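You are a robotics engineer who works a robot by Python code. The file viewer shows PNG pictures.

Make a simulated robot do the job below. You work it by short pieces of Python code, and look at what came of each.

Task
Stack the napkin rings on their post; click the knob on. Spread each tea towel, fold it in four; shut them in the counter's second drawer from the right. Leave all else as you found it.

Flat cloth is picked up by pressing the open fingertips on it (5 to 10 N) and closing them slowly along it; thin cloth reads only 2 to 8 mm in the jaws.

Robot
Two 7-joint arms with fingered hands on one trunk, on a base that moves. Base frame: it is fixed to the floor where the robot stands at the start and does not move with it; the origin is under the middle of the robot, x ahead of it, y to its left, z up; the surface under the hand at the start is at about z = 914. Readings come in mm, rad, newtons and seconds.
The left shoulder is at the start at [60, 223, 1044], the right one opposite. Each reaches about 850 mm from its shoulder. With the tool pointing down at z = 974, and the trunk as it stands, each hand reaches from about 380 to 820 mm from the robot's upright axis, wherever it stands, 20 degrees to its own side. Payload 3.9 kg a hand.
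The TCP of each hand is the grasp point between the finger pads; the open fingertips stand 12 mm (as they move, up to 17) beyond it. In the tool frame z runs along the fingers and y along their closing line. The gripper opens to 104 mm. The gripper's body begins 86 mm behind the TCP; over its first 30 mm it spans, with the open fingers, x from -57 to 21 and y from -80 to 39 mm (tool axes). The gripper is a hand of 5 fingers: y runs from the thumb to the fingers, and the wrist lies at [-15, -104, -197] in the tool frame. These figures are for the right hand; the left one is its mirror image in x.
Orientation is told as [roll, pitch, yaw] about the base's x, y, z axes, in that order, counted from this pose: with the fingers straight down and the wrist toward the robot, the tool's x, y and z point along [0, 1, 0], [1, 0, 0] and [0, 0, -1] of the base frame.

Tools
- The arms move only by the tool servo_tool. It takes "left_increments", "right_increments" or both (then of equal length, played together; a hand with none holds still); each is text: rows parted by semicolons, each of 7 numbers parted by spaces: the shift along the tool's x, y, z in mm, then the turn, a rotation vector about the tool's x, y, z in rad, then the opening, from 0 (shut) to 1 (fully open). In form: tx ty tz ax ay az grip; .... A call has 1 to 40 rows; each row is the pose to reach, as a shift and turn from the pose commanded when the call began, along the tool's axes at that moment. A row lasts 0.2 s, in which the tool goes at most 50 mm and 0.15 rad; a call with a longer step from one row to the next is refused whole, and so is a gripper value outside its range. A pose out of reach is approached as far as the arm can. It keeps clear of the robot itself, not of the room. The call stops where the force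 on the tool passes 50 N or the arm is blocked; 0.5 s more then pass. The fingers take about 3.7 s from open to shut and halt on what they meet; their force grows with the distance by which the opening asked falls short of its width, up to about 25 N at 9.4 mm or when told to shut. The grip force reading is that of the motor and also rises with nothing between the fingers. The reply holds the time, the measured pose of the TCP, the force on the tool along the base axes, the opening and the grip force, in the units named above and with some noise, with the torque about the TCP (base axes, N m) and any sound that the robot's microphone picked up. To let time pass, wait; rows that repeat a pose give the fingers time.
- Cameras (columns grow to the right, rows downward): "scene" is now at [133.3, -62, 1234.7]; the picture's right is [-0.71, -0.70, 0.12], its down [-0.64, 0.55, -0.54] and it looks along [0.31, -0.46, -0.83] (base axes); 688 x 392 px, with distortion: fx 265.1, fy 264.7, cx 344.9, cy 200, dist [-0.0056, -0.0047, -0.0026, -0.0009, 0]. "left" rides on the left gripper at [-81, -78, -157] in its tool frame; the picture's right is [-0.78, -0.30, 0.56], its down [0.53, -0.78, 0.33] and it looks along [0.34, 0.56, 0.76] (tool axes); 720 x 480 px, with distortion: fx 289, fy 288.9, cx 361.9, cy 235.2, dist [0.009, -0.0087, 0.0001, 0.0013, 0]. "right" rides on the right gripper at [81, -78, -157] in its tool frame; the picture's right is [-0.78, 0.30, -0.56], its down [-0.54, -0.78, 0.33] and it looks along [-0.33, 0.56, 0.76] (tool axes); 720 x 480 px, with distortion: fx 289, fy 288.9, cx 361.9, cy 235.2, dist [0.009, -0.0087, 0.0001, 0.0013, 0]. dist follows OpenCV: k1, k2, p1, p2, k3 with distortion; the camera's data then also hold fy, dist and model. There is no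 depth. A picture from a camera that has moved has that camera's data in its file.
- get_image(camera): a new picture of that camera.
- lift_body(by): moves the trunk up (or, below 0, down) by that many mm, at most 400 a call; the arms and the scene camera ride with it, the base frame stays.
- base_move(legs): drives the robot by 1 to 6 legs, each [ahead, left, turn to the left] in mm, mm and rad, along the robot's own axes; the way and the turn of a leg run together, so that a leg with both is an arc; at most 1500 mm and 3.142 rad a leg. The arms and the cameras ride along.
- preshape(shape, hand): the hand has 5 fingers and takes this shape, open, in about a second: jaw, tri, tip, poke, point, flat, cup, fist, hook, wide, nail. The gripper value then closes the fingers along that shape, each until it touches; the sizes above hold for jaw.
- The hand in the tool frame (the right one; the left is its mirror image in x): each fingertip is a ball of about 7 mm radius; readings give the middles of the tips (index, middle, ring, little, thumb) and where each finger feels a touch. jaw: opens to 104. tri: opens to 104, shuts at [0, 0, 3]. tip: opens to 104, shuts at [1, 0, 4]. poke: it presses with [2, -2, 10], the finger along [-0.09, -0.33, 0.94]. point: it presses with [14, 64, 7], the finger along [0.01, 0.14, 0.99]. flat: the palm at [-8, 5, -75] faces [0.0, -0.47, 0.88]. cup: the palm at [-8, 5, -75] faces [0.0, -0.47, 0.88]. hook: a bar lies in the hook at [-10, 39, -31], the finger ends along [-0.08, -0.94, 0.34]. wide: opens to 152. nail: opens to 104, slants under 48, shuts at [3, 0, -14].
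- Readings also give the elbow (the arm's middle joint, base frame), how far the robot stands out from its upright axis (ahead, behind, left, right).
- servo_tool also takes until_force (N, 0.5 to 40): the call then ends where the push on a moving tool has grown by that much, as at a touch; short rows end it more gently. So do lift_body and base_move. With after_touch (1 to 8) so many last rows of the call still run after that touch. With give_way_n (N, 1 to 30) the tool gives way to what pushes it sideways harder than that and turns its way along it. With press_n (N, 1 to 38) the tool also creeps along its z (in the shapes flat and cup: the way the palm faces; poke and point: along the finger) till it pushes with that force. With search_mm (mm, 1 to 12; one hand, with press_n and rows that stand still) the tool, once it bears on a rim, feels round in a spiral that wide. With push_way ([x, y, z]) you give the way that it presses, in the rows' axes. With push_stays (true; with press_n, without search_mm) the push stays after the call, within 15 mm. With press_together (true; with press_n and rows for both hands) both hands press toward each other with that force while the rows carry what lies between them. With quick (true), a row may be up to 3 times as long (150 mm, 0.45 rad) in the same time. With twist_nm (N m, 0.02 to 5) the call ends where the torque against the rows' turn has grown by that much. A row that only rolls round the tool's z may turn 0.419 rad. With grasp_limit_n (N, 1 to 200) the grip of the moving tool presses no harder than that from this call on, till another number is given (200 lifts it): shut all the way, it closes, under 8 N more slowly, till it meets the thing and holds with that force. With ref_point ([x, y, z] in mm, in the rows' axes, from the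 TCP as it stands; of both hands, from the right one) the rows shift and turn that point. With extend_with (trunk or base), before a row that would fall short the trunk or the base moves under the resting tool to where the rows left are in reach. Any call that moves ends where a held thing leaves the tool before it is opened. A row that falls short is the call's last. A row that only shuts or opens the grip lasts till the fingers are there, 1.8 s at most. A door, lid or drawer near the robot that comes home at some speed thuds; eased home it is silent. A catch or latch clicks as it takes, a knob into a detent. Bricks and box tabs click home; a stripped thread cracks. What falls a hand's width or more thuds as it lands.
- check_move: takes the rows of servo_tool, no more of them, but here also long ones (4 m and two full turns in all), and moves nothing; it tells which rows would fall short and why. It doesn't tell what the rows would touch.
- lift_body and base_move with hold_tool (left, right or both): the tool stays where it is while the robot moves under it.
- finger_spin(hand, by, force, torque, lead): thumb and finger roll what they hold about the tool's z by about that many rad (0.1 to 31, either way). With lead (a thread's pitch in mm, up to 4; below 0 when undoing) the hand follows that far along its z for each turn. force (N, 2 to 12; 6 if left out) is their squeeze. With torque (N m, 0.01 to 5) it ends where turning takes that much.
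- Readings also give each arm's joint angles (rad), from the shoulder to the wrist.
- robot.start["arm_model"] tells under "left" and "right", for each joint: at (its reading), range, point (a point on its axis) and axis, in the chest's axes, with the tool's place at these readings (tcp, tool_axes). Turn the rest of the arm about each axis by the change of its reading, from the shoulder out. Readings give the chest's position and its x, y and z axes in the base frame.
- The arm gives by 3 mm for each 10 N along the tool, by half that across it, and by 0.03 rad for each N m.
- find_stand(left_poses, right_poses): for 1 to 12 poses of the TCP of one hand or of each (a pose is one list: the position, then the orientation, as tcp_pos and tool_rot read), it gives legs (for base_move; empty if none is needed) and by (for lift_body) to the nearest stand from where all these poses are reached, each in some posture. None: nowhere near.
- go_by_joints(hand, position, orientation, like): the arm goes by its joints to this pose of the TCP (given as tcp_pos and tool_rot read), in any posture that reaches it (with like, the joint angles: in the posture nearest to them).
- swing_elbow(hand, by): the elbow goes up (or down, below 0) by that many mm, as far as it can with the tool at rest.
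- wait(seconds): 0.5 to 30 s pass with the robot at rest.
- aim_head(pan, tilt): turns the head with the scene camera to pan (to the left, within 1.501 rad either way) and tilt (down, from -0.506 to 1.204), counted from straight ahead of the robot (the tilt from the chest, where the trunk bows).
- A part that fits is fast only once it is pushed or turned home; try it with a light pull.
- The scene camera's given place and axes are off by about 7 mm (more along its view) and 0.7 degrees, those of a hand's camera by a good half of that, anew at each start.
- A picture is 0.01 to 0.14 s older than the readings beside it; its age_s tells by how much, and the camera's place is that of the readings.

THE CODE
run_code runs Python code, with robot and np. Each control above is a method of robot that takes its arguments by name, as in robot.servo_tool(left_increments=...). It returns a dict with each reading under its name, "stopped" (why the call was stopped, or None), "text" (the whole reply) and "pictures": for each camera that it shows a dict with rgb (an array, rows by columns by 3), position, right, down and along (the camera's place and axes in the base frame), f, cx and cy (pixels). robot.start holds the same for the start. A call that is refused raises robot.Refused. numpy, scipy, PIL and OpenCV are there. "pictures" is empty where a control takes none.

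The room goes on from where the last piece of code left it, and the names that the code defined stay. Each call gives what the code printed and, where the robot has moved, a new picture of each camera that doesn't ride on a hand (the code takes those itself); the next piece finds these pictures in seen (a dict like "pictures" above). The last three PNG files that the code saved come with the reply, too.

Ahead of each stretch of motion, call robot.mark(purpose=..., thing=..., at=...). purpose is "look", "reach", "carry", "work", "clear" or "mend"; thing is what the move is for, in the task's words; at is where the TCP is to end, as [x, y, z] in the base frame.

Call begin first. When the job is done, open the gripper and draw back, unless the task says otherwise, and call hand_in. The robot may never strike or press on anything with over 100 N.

Request:
begin()

```text
The code runs in /workdir/runs/start0.
time: 0.0
left_tcp_pos: [497.9, -79.7, 1072.5]
left_tool_rot: [0.0, 0.002, 0.0]
left_wrist_force: [0.0, 0.0, 0.0]
left_wrist_torque: [0.0, 0.0, 0.0]
left_gripper_width: 103.6
left_gripper_force: 0.1
left_shape: jaw
left_fingertips: [[-6.1, 57.7, 2.6], [10.9, 59.3, 3.4], [28.6, 60.1, 0.2], [42.9, 57.0, -19.3], [-0.5, -59.8, 2.1]]
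left_joint angles: [2.222, 0.079, -1.415, 1.478, 1.388, -1.693, 1.377]
left_elbow: [350.0, 229.0, 1197.0]
right_tcp_pos: [364.0, -447.7, 992.0]
right_tool_rot: [0.002, 0.002, 0.0]
right_wrist_force: [0.0, 0.0, 0.0]
right_wrist_torque: [0.0, 0.0, 0.0]
right_gripper_width: 103.6
right_gripper_force: 0.1
right_shape: jaw
right_fingertips: [[5.7, 57.9, 2.7], [-9.9, 58.9, 4.4], [-27.8, 58.8, 0.1], [-43.0, 56.4, -19.9], [-0.3, -58.5, 2.4]]
right_joint angles: [-0.124, 1.34, 1.038, 2.124, 1.497, -1.709, 0.354]
right_elbow: [53.0, -546.0, 986.0]
trunk travel left (down, up): [-169.0, 222.0]
robot x, y, heading: [1.3, 1.6, -0.001]
stands out: [570.0, 430.0, 290.0, 610.0]
chest position: [21.9, -2.5, 1050.8]
chest axes: [[0.9844, 0.0005, -0.176], [-0.0001, 1.0, 0.0024], [0.176, -0.0023, 0.9844]]
head pan, tilt: [-0.801, 0.874]
at 0 s; pictures: scene
```

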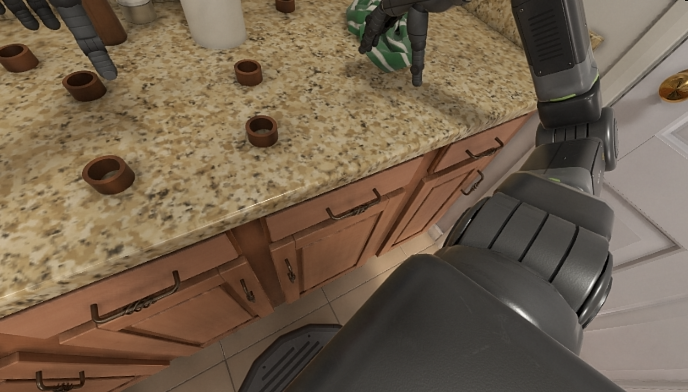

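```python
from PIL import Image
import cv2
print(robot.start.keys())
print(robot.start['arm_model'])
def save(p,name,s=1):
    im=Image.fromarray(p['rgb'])
    if s!=1: im=im.resize((int(im.width*s),int(im.height*s)),Image.LANCZOS)
    im.save(name)
P={}
for c in ['scene','left','right']:
    r=robot.get_image(camera=c)
    P[c]=r['pictures'][c]
    print({k:v for k,v in P[c].items() if k!='rgb'})
    save(P[c],c+'0.png',2)
```

```text
dict_keys(['stopped', 'text', 'time', 'left_tcp_pos', 'left_tool_rot', 'left_wrist_force', 'left_wrist_torque', 'left_gripper_width', 'left_gripper_force', 'left_shape', 'left_fingertips', 'left_joint angles', 'left_elbow', 'right_tcp_pos', 'right_tool_rot', 'right_wrist_force', 'right_wrist_torque', 'right_gripper_width', 'right_gripper_force', 'right_shape', 'right_fingertips', 'right_joint angles', 'right_elbow', 'trunk travel left (down, up)', 'robot x, y, heading', 'stands out', 'chest position', 'chest axes', 'head pan, tilt', 'pictures', 'arm_model'])
{'left': {'at': [2.2225, 0.07854, -1.41564, 1.47794, 1.38806, -1.69297, 1.37637], 'range': [[-1.15192, 2.96706], [-0.40143, 2.56563], [-2.56563, 2.56563], [0.03491, 2.51327], [-2.86234, 2.86234], [-2.00713, 2.00713], [-3.00197, 3.00197]], 'point': [[38.8, 156.0, 0.1], [38.8, 225.6, -0.1], [116.7, 233.4, 59.4], [297.6, 231.9, 201.7], [317.4, 141.2, 235.5], [325.8, -58.9, 282.2], [366.1, -59.1, 244.8]], 'axis': [[-0.0004, -1.0, 0.0024], [-0.6074, 0.0021, 0.7944], [-0.792, -0.0795, -0.6054], [0.6097, -0.1561, -0.7771], [-0.0408, 0.9729, -0.2274], [-0.6676, -0.1959, -0.7183], [-0.7329, 0.003, 0.6804]], 'slides': [False, False, False, False, False, False, False], 'tcp': [463.3, -74.6, 106.5], 'tool_axes': [[0.0003, 1.0, -0.004], [0.9844, 0.0004, 0.1758], [0.1758, -0.004, -0.9844]]}, 'right':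 {'at': [-0.12374, 1.34024, 1.0383, 2.12459, 1.49802, -1.70903, 0.35448], 'range': [[-1.15192, 2.96706], [-0.40143, 2.56563], [-2.56563, 2.56563], [0.03491, 2.51327], [-2.86234, 2.86234], [-2.00713, 2.00713], [-3.00197, 3.00197]], 'point': [[38.7, -151.0, 0.8], [38.7, -220.5, 1.0], [35.9, -316.3, -21.1], [41.5, -543.6, -57.2], [98.7, -528.7, 22.0], [207.9, -457.5, 181.1], [248.2, -457.6, 143.7]], 'axis': [[-0.0004, -1.0, 0.0024], [-0.9925, 0.0007, 0.1224], [-0.0284, -0.974, -0.2246], [-0.7947, -0.1143, 0.5962], [0.5307, 0.3462, 0.7737], [0.2362, -0.937, 0.2572], [0.7331, -0.0019, -0.6801]], 'slides': [False, False, False, False, False, False, False], 'tcp': [345.4, -443.0, 5.3], 'tool_axes': [[-0.0001, 1.0, -0.003], [0.9844, 0.0007, 0.1762], [0.1762, -0.0029, -0.9844]]}}
{'position': array([ 133.3,  -62. , 1234.7]), 'right': array([-0.7066, -0.6966,  0.1247]), 'down': array([-0.6385,  0.5515, -0.5368]), 'along': array([ 0.3052, -0.4589, -0.8344]), 'f': 265.1, 'cx': 344.9, 'cy': 200.0, 'fy': 264.7, 'dist': array([-0.0056, -0.0047, -0.0026, -0.0009,  0.    ]), 'model': 'radial', 'age_s': 0.035}
{'position': array([ 420.3, -160.8, 1229.1]), 'right': array([-0.2976, -0.7756, -0.5566]), 'down': array([-0.7774,  0.5353, -0.3303]), 'along': array([ 0.5542,  0.3344, -0.7623]), 'f': 289.0, 'cx': 361.9, 'cy': 235.2, 'fy': 288.9, 'dist': array([ 0.009 , -0.0087,  0.0001,  0.0013,  0.    ]), 'model': 'radial', 'age_s': 0.057}
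{'position': array([ 285.7, -366.8, 1149. ]), 'right': array([ 0.2968, -0.7773,  0.5546]), 'down': array([-0.7777, -0.5338, -0.3319]), 'along': array([ 0.5542, -0.3329, -0.763 ]), 'f': 289.0, 'cx': 361.9, 'cy': 235.2, 'fy': 288.9, 'dist': array([ 0.009 , -0.0087,  0.0001,  0.0013,  0.    ]), 'model': 'radial', 'age_s': 0.036}
at 0 s; pictures: scene0.png, left0.png, right0.png
```

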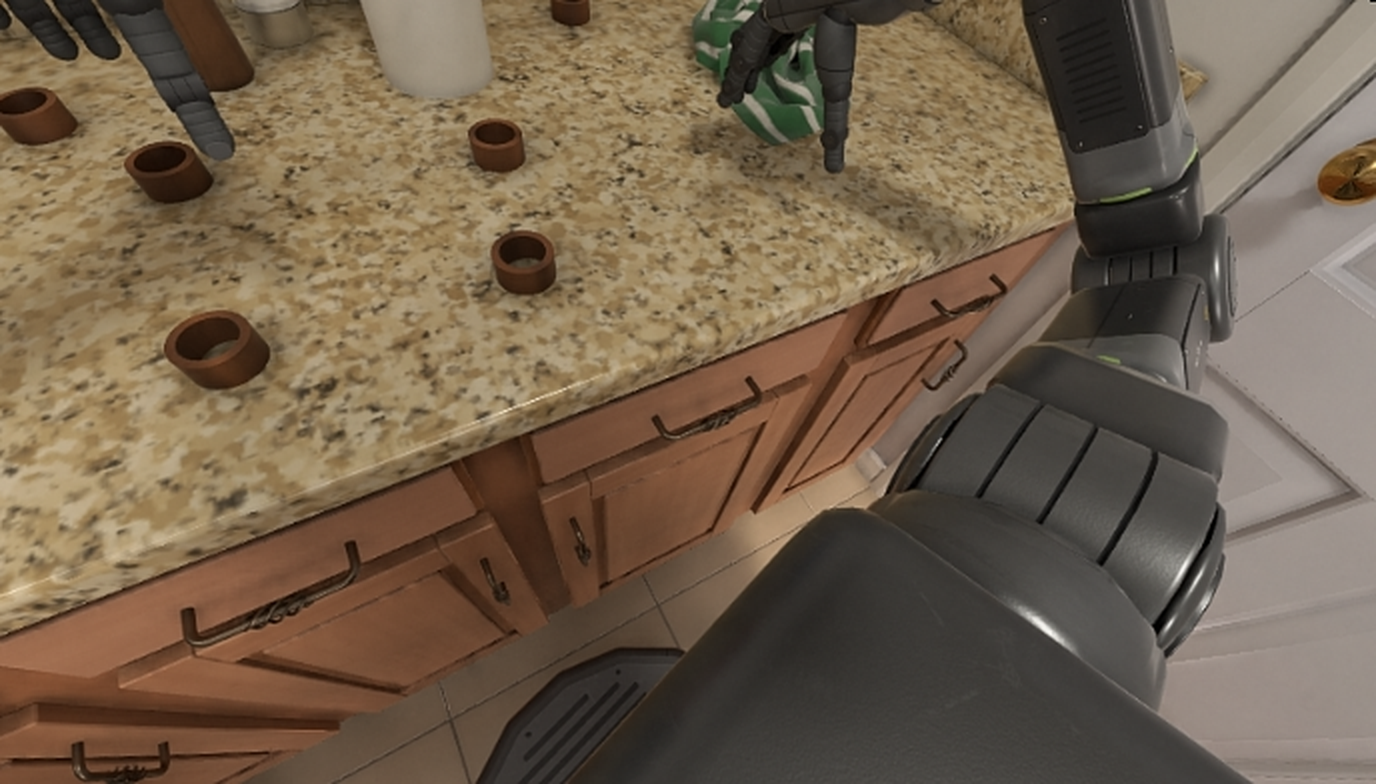

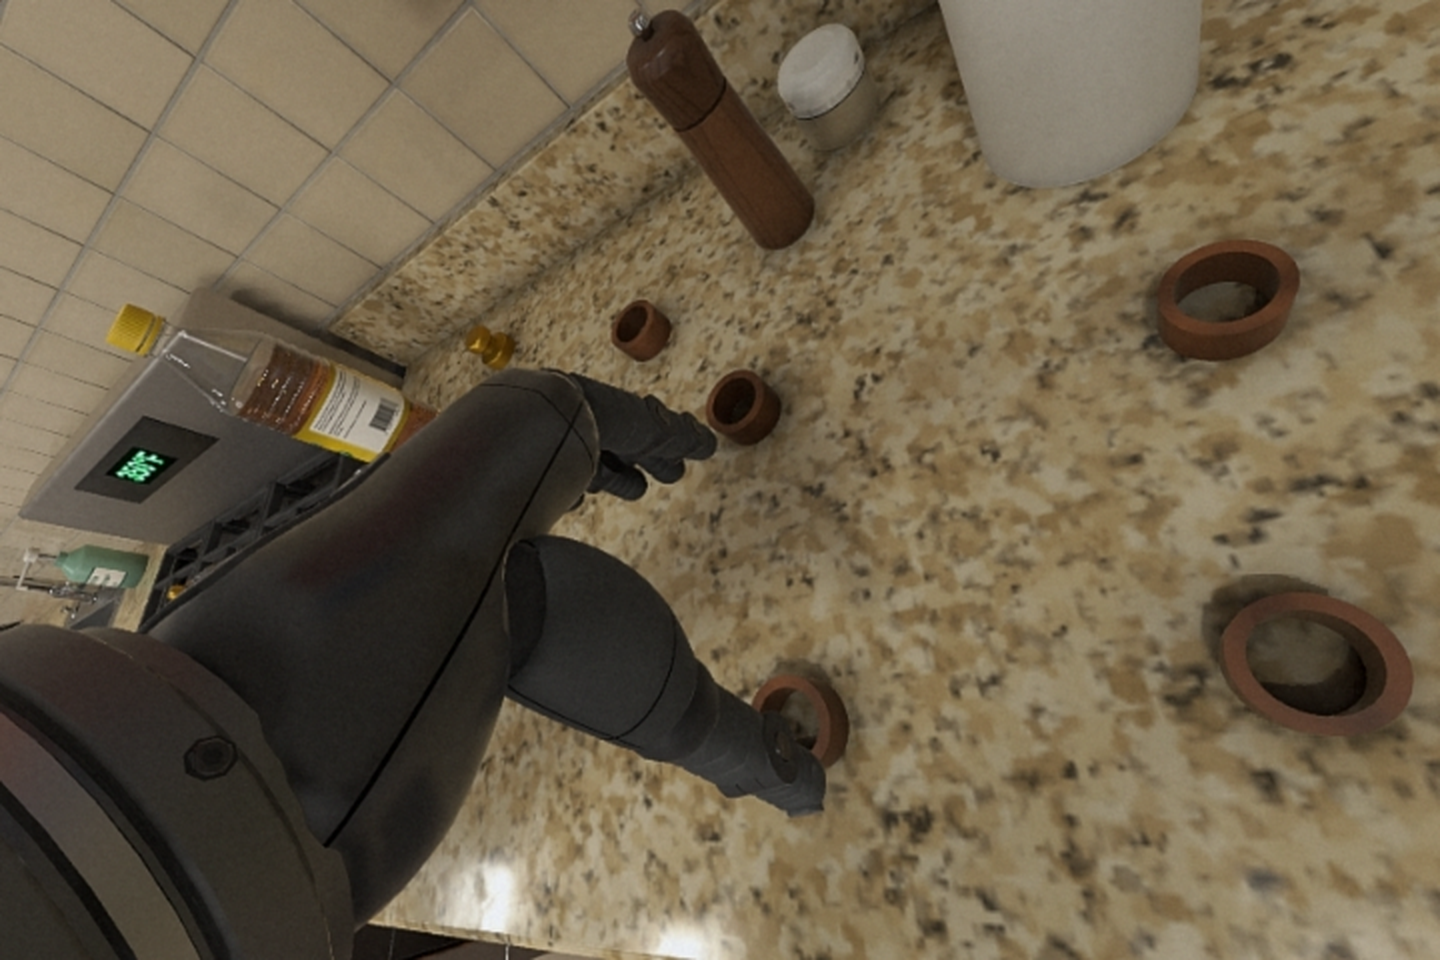

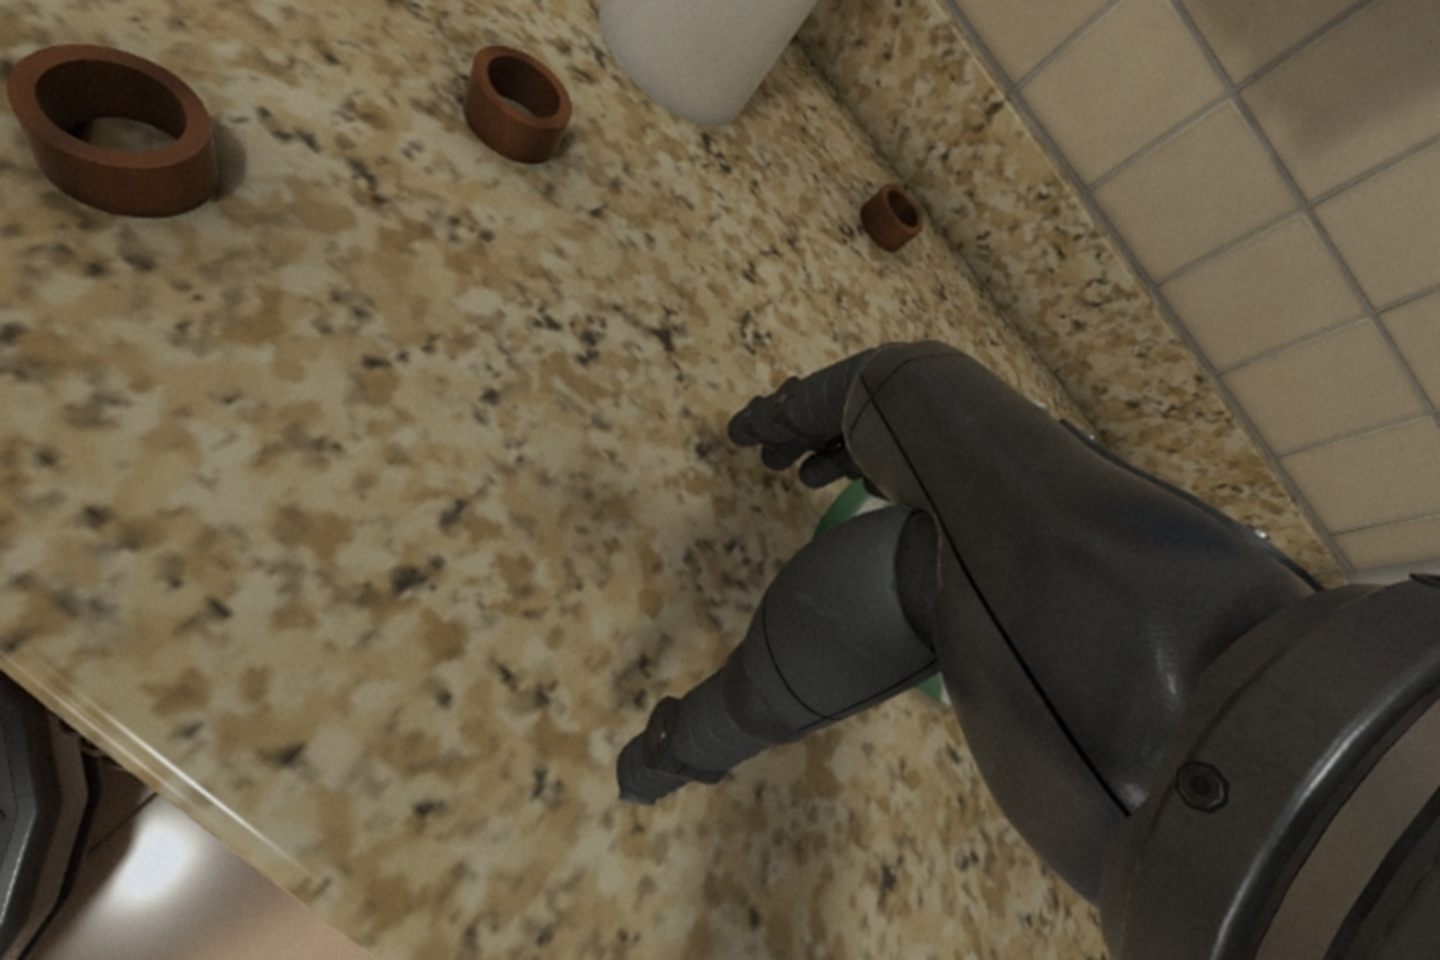

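```python
robot.mark(purpose="look",thing="counter with napkin rings, post and tea towels",at=[364,-448,992])
S=[]
for pan,tilt in [(-0.7,0.45),(0.0,0.5),(0.7,0.5)]:
    r=robot.aim_head(pan=pan,tilt=tilt)
    p=robot.get_image(camera='scene')['pictures']['scene']
    S.append(p)
    save(p,f's{len(S)}.png',2)
print(r['text'])
```

```text
time: 4.2
left_tcp_pos: [497.7, -79.4, 1072.3]
left_tool_rot: [0.002, 0.002, 0.0]
left_wrist_force: [-0.4, 0.0, 0.0]
left_wrist_torque: [0.0, -0.06, 0.0]
left_gripper_width: 103.6
left_gripper_force: 0.2
left_shape: jaw
left_fingertips: [[-6.1, 57.7, 2.6], [10.9, 59.3, 3.4], [28.6, 60.1, 0.2], [42.9, 57.0, -19.3], [-0.5, -59.8, 2.1]]
left_joint angles: [2.222, 0.079, -1.415, 1.478, 1.389, -1.695, 1.375]
left_elbow: [350.0, 229.0, 1197.0]
right_tcp_pos: [363.8, -447.7, 992.3]
right_tool_rot: [0.003, 0.002, 0.0]
right_wrist_force: [0.2, 0.2, 0.1]
right_wrist_torque: [-0.03, 0.03, -0.01]
right_gripper_width: 103.6
right_gripper_force: 0.0
right_shape: jaw
right_fingertips: [[5.7, 57.9, 2.7], [-9.9, 58.9, 4.4], [-27.8, 58.8, 0.1], [-43.0, 56.4, -19.9], [-0.3, -58.5, 2.4]]
right_joint angles: [-0.124, 1.34, 1.038, 2.124, 1.499, -1.71, 0.354]
right_elbow: [53.0, -546.0, 986.0]
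trunk travel left (down, up): [-169.0, 222.0]
robot x, y, heading: [1.3, 1.6, -0.001]
stands out: [570.0, 430.0, 290.0, 610.0]
chest position: [21.9, -2.5, 1050.8]
chest axes: [[0.9844, 0.0005, -0.176], [-0.0001, 1.0, 0.0023], [0.176, -0.0023, 0.9844]]
head pan, tilt: [0.698, 0.497]
at 4 s; pictures: scene, s1.png, s2.png, s3.png
```

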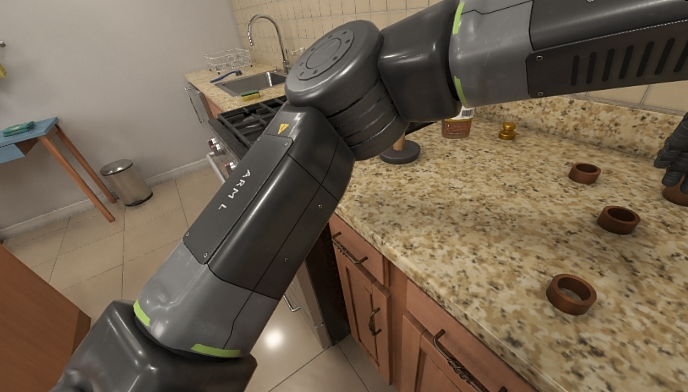

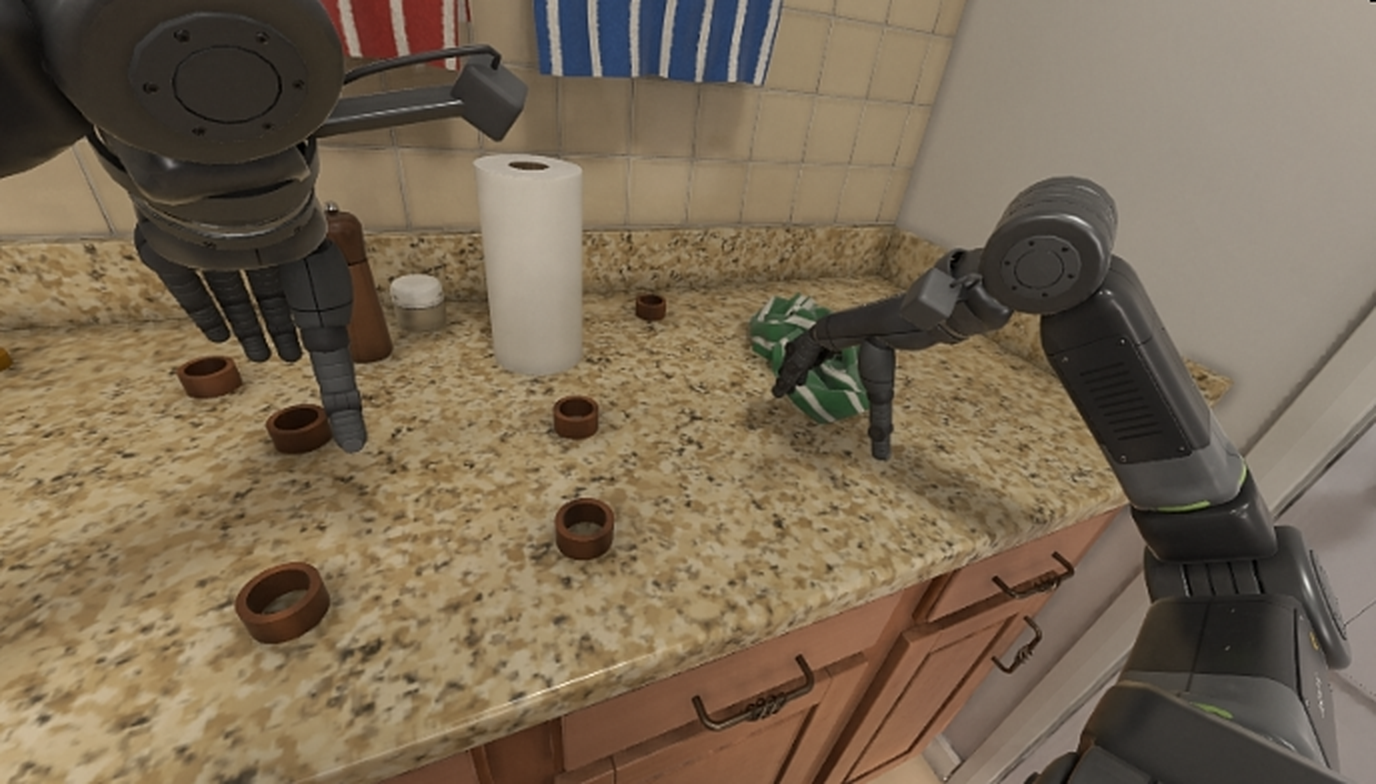

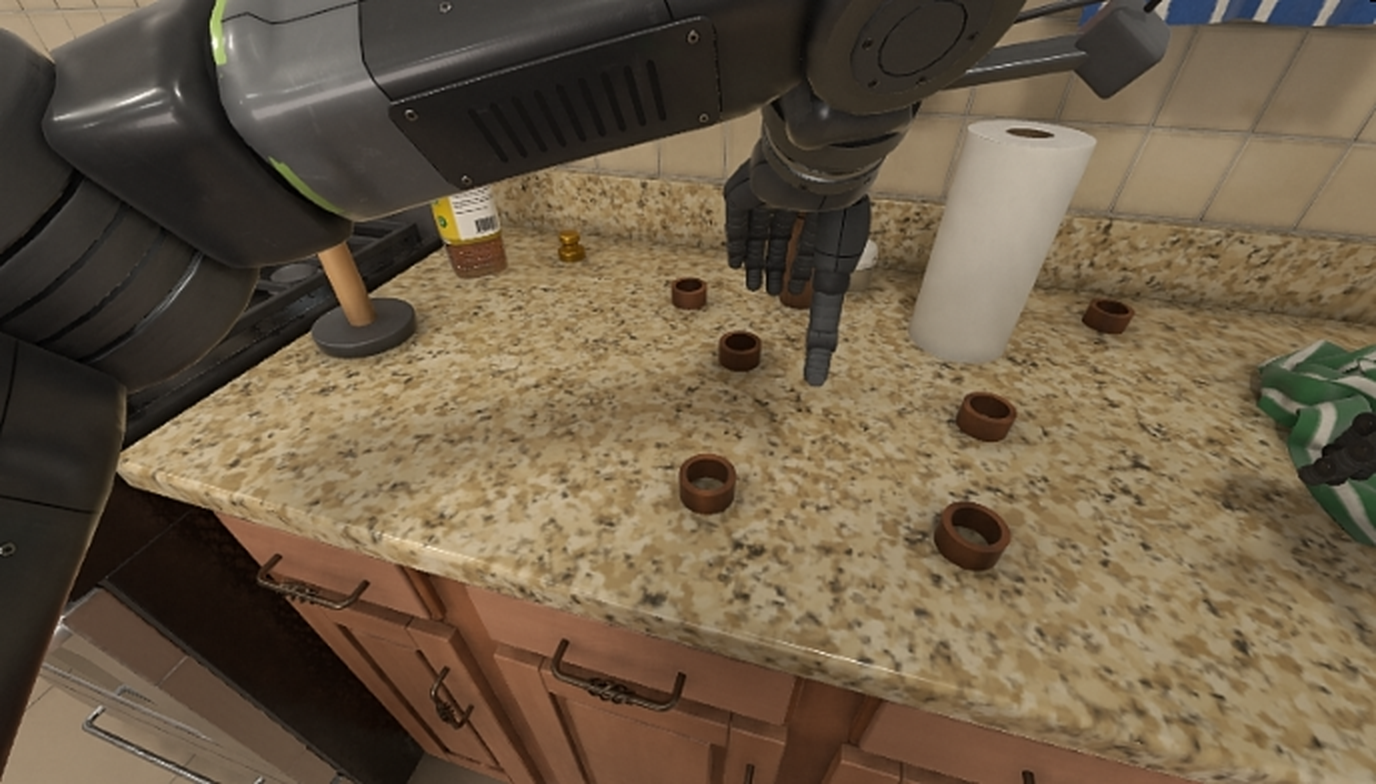

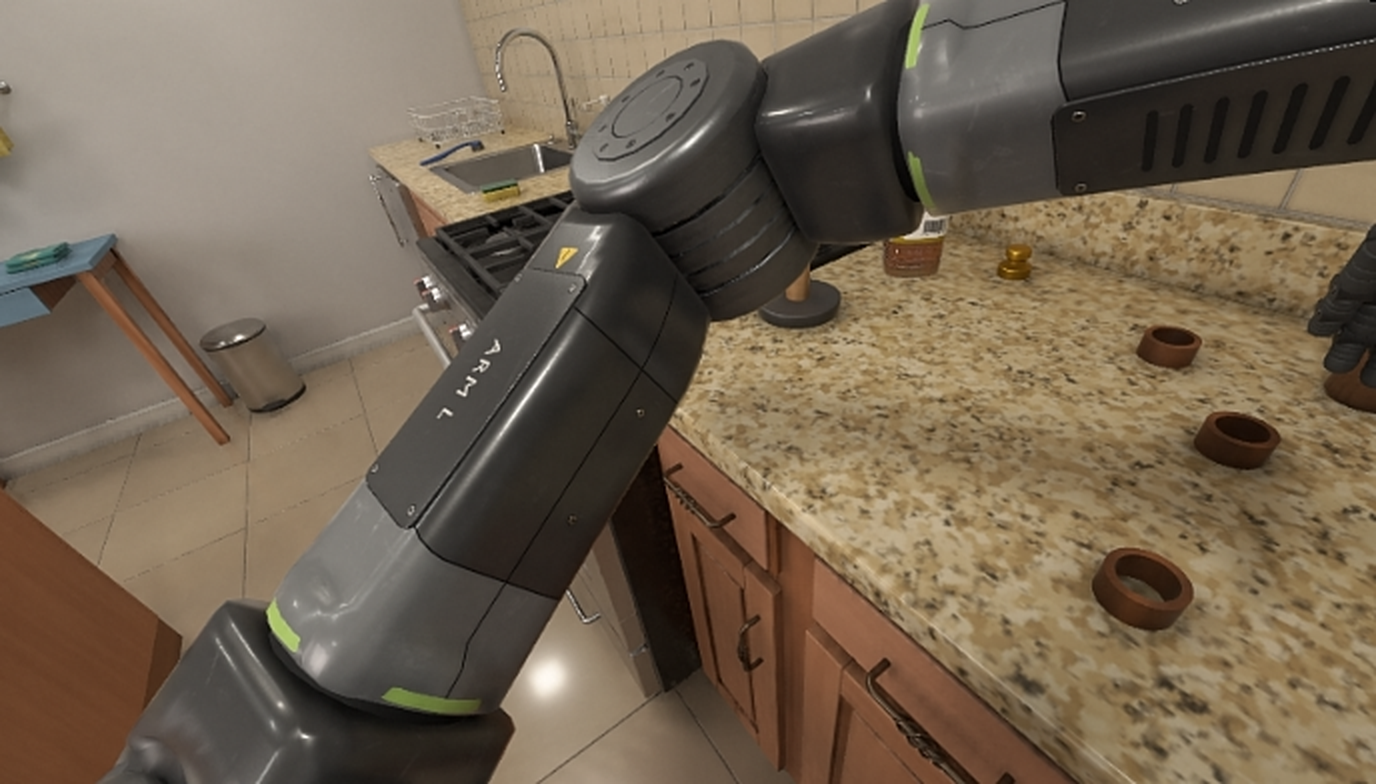

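```python
robot.mark(purpose="look",thing="tea towels",at=[364,-448,992])
for pan,tilt in [(1.45,0.2),(-0.5,-0.15),(-1.45,0.3)]:
    r=robot.aim_head(pan=pan,tilt=tilt)
    p=robot.get_image(camera='scene')['pictures']['scene']
    S.append(p)
    save(p,f's{len(S)}.png',2)
```

```text
at 10 s; pictures: scene, s4.png, s5.png, s6.png
```

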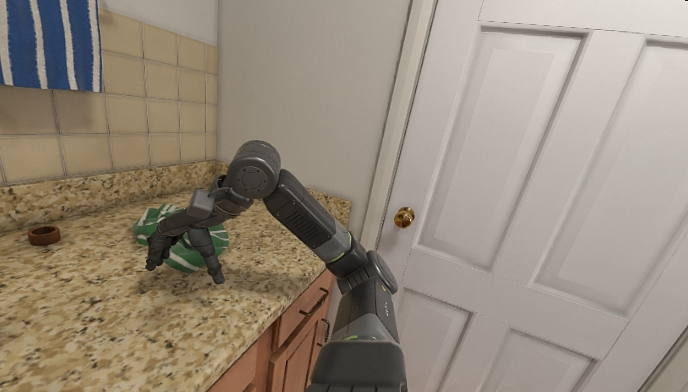

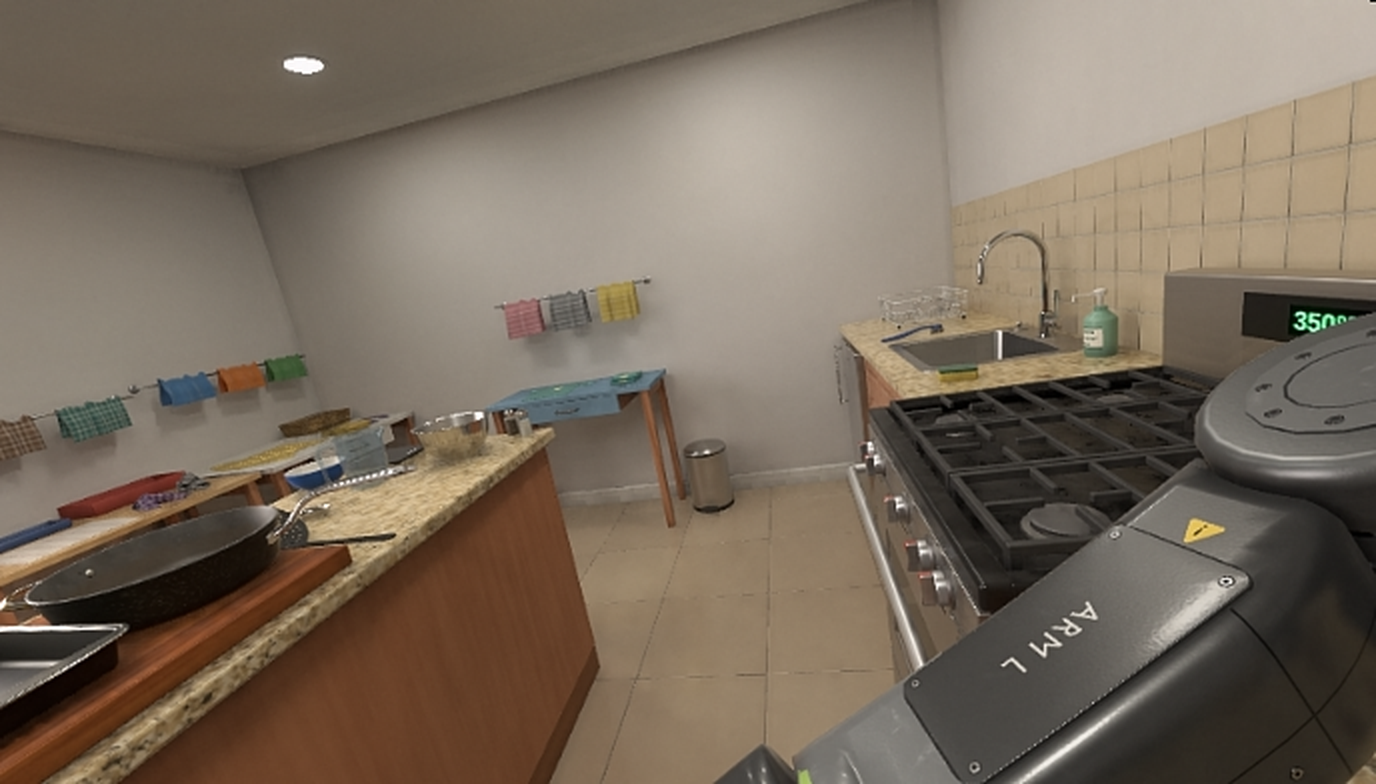

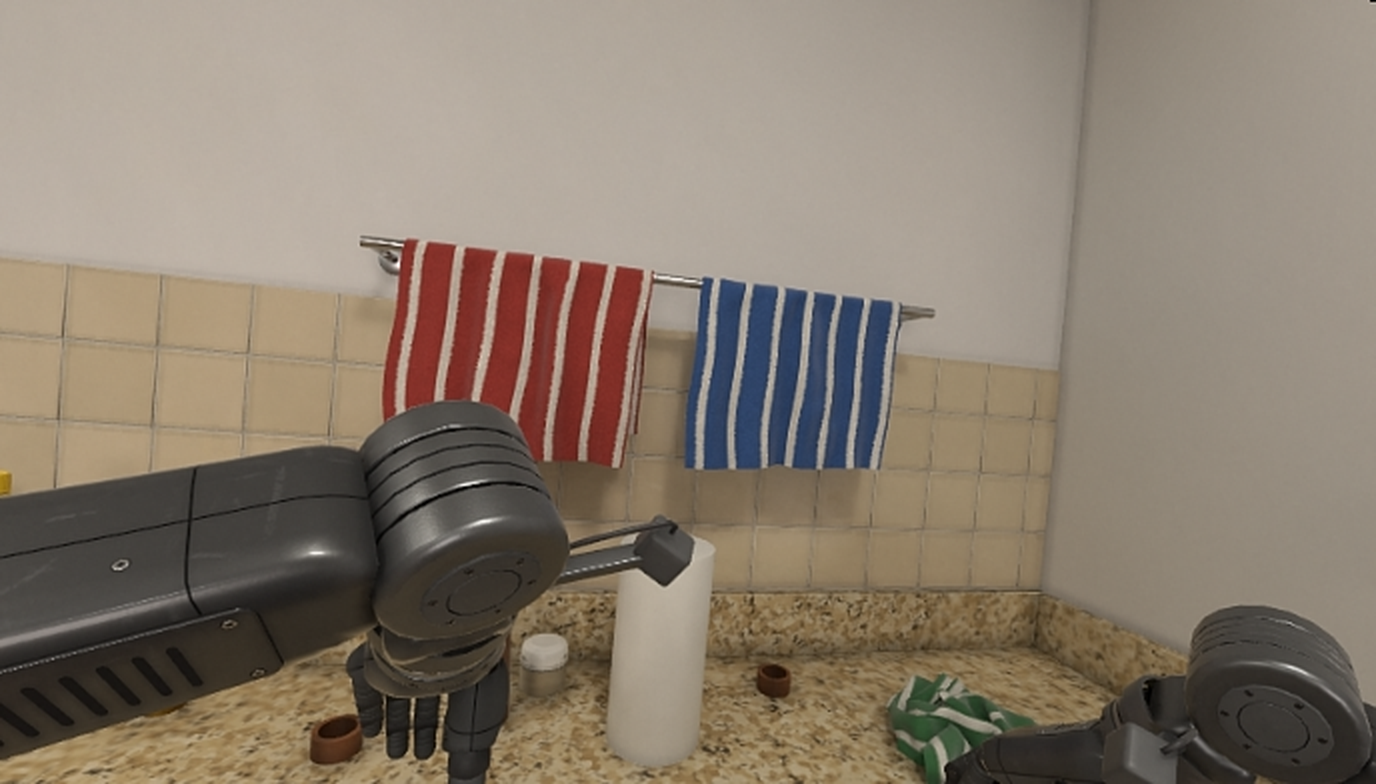

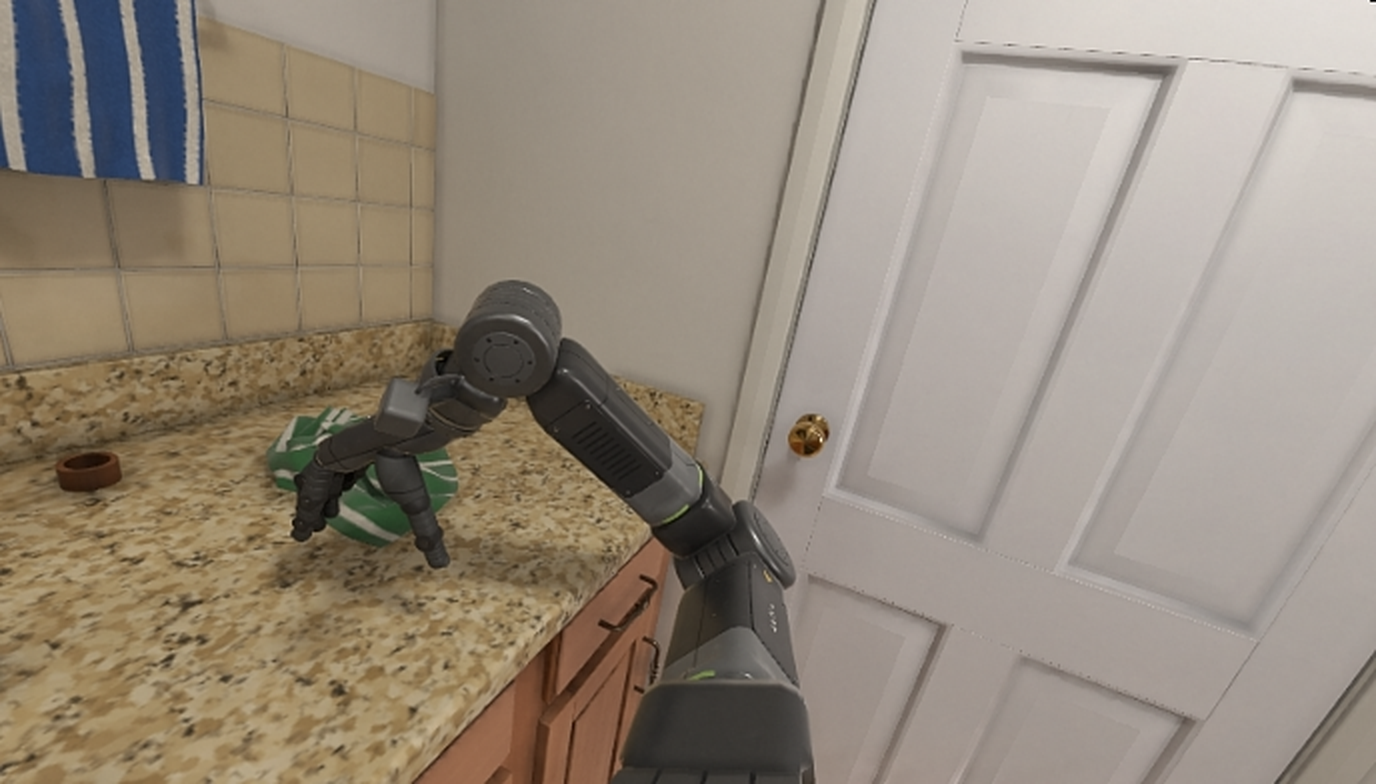

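```python
def crop(p,box,name,s=4):
    im=Image.fromarray(p['rgb']).crop(box)
    im=im.resize((im.width*s,im.height*s),Image.BICUBIC); im.save(name)
crop(S[3],(220,120,360,270),'c1.png',8)
crop(S[3],(0,160,230,300),'c2.png',6)
crop(S[4],(160,100,490,260),'c3.png',4)
for p in S: print({k:v for k,v in p.items() if k in('position','right','down','along')})
```

```text
{'position': array([ 158.5,  -67. , 1269.7]), 'right': array([-0.6341, -0.7652,  0.1116]), 'down': array([-0.4865,  0.2827, -0.8267]), 'along': array([ 0.601 , -0.5785, -0.5515])}
{'position': array([ 179.6,   -3.2, 1261.4]), 'right': array([-0.0015, -1.    , -0.0021]), 'down': array([-0.6249,  0.0026, -0.7807]), 'along': array([ 7.807e-01,  1.000e-04, -6.249e-01])}
{'position': array([ 157. ,   60.1, 1265.5]), 'right': array([ 0.6326, -0.7659, -0.1149]), 'down': array([-0.515 , -0.3052, -0.8011]), 'along': array([ 0.5785,  0.5659, -0.5875])}
{'position': array([ 100. ,   97.4, 1306.3]), 'right': array([ 0.9774, -0.1185, -0.175 ]), 'down': array([-0.1957, -0.1945, -0.9612]), 'along': array([ 0.0799,  0.9737, -0.2133])}
{'position': array([ 175. ,  -47.8, 1327.4]), 'right': array([-0.4702, -0.8788,  0.082 ]), 'down': array([-0.0448, -0.069 , -0.9966]), 'along': array([ 0.8814, -0.4722, -0.0069])}
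{'position': array([  98.3, -103.6, 1295.6]), 'right': array([-0.9773, -0.1201,  0.1745]), 'down': array([-0.2031,  0.2972, -0.933 ]), 'along': array([ 0.0602, -0.9472, -0.3149])}
at 10 s; pictures: c1.png, c2.png, c3.png
```

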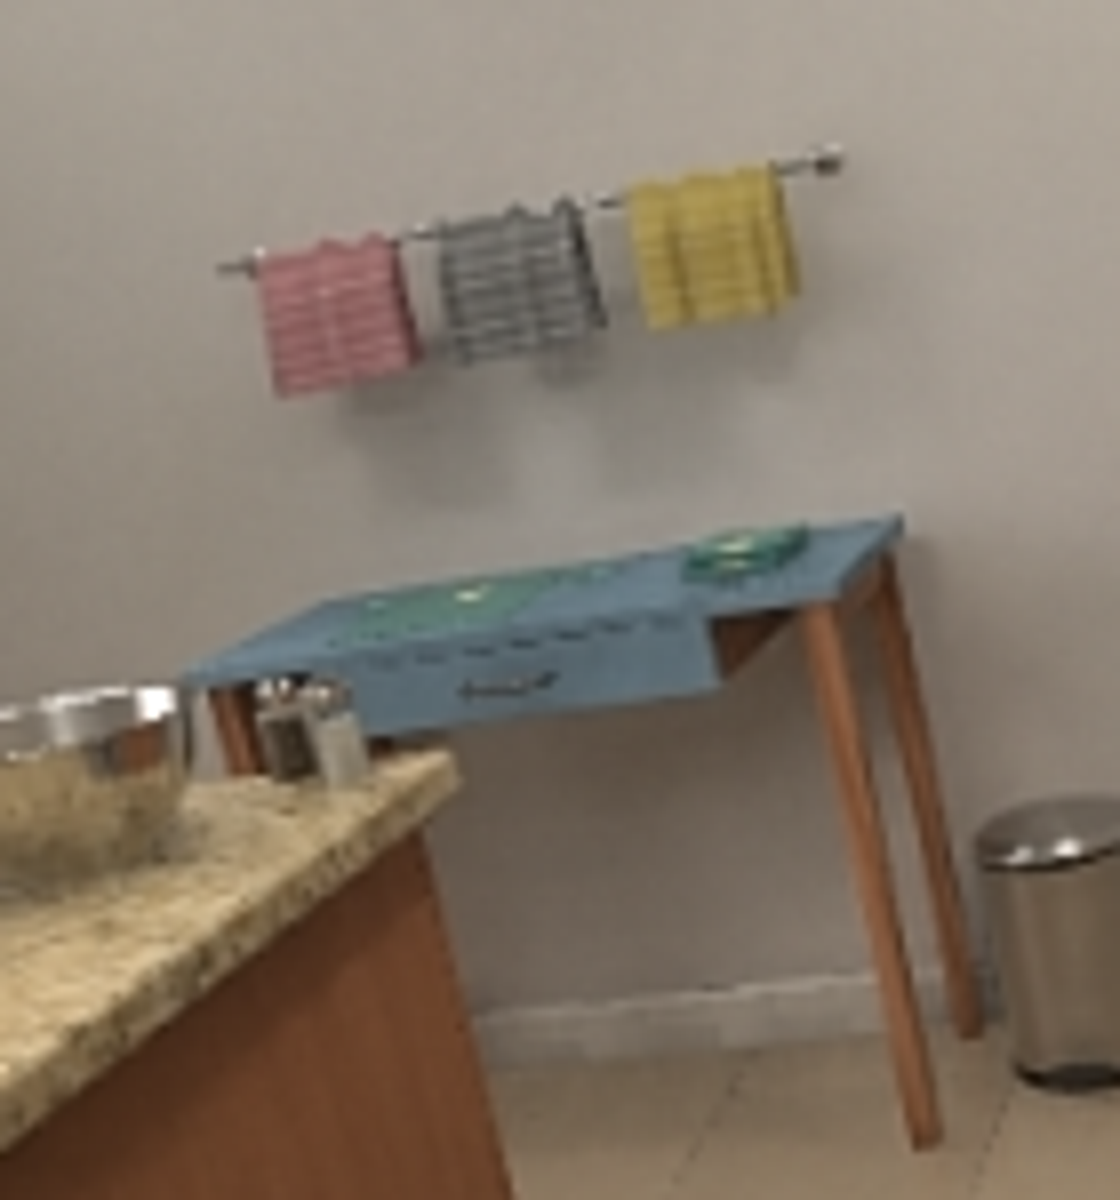

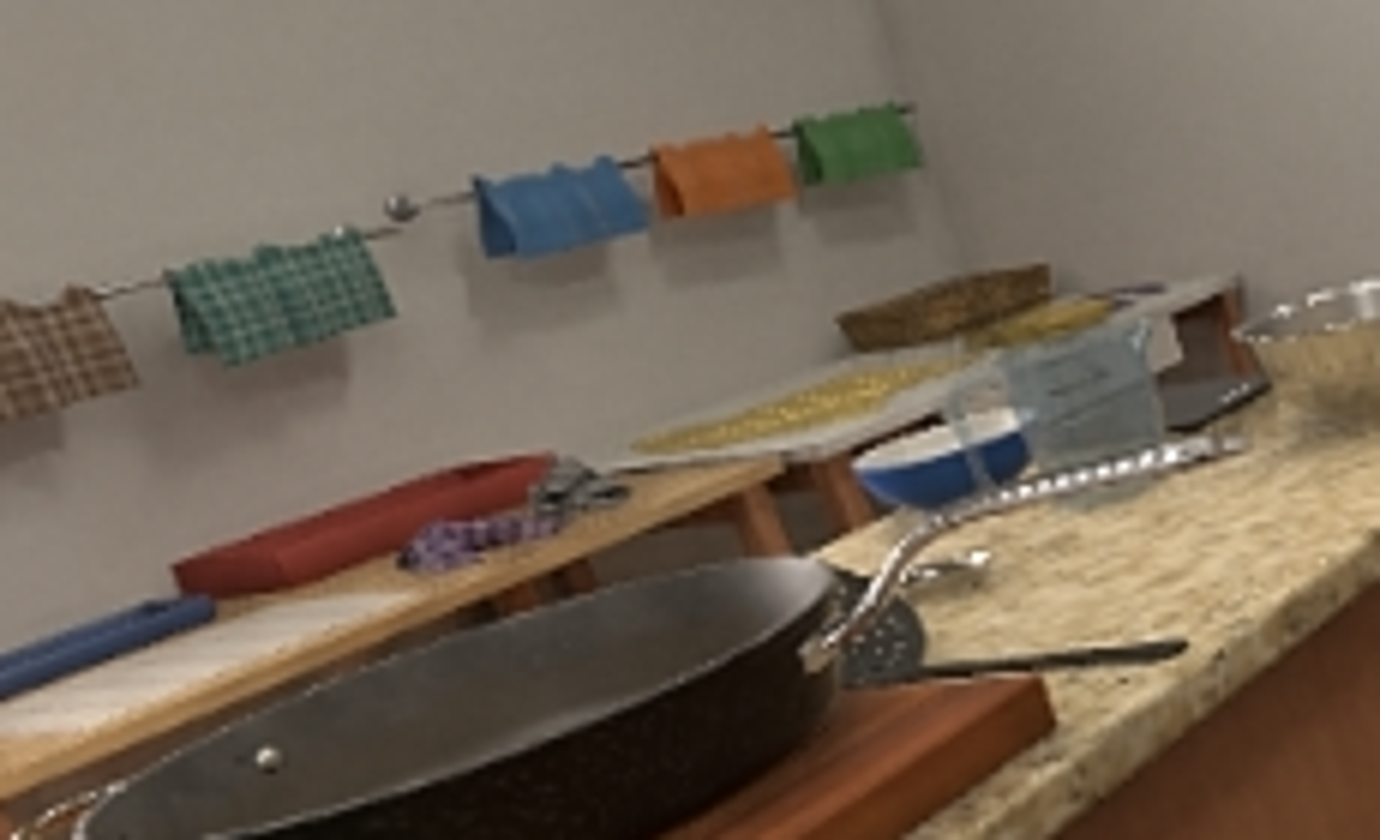

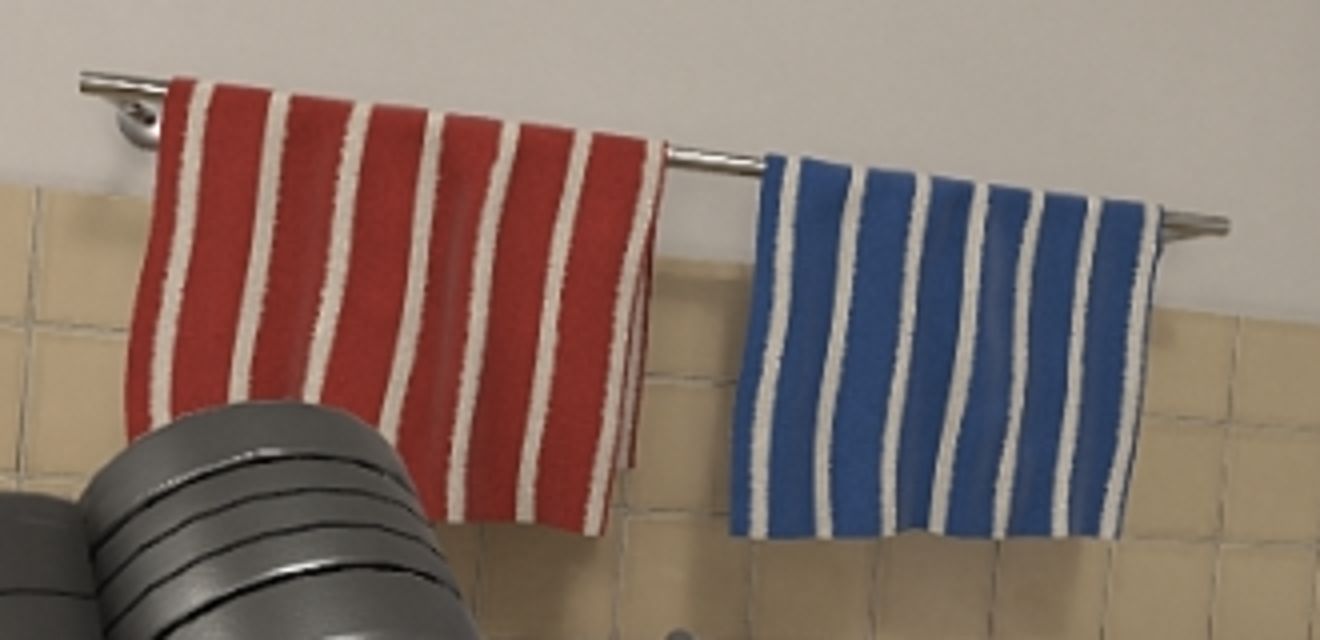

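```python
from scipy.spatial.transform import Rotation as Rot
np.set_printoptions(precision=1,suppress=True,linewidth=160)
def K(p): return np.array([[p['f'],0,p['cx']],[0,p.get('fy',p['f']),p['cy']],[0,0,1.]])
def Rc(p): return np.array([p['right'],p['down'],p['along']]).T
def ray(p,u,v):
    xy=cv2.undistortPoints(np.array([[[u,v]]],float),K(p),np.array(p['dist'],float))[0,0]
    d=Rc(p)@np.array([xy[0],xy[1],1.]); return np.array(p['position'],float),d/np.linalg.norm(d)
def onz(p,u,v,z=914):
    o,d=ray(p,u,v); return o+d*(z-o[2])/d[2]
def onplane(p,u,v,p0,n):
    o,d=ray(p,u,v); return o+d*np.dot(np.array(p0)-o,n)/np.dot(d,n)
def proj(p,X):
    X=np.atleast_2d(np.array(X,float)); c=(X-p['position'])@Rc(p)
    uv,_=cv2.projectPoints(c.reshape(-1,1,3),np.zeros(3),np.zeros(3),K(p),np.array(p['dist'],float))
    return uv.reshape(-1,2)
def tri(obs):
    A=np.zeros((3,3));b=np.zeros(3);rs=[]
    for p,u,v in obs:
        o,d=ray(p,u,v); M=np.eye(3)-np.outer(d,d); A+=M;b+=M@o; rs.append((o,M))
    X=np.linalg.solve(A,b); return X,[round(float(np.linalg.norm(M@(X-o))),1) for o,M in rs]
def ortho(p,x0,x1,y0,y1,z=914,s=1.0):
    # top view: up = +x, left = +y
    xs=np.arange(x1,x0,-1/s); ys=np.arange(y1,y0,-1/s)
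    X,Y=np.meshgrid(xs,ys,indexing='ij'); pts=np.stack([X,Y,np.full_like(X,z)],-1).reshape(-1,3)
    c=(pts-p['position'])@Rc(p); uv=proj(p,pts); bad=(c[:,2]<1)|(np.hypot(c[:,0],c[:,1])/np.maximum(c[:,2],1e-3)>1.8); uv[bad]=-10
    uv=uv.reshape(X.shape+(2,)).astype(np.float32)
    return cv2.remap(p['rgb'],uv[...,0],uv[...,1],cv2.INTER_CUBIC)
def grid(img,x0,x1,y0,y1,s=1.0,step=100):
    img=np.ascontiguousarray(img.copy())
    for x in np.arange(np.ceil(x0/step)*step,x1+1,step):
        r=int((x1-x)*s); cv2.line(img,(0,r),(img.shape[1],r),(0,255,255),1); cv2.putText(img,str(int(x)),(2,r-2),0,0.45,(255,255,255),1)
    for y in np.arange(np.ceil(y0/step)*step,y1+1,step):
        c=int((y1-y)*s); cv2.line(img,(c,0),(c,img.shape[0]),(0,255,255),1); cv2.putText(img,str(int(y)),(c+2,12),0,0.45,(255,255,255),1)
    return img
box=(100,1100,-1100,600)
for i,p in enumerate([S[0],S[1]]):
    Image.fromarray(grid(ortho(p,*box,s=0.85),*box,s=0.85)).save(f'o{i}.png')
```

```text
at 10 s; pictures: o0.png, o1.png
```

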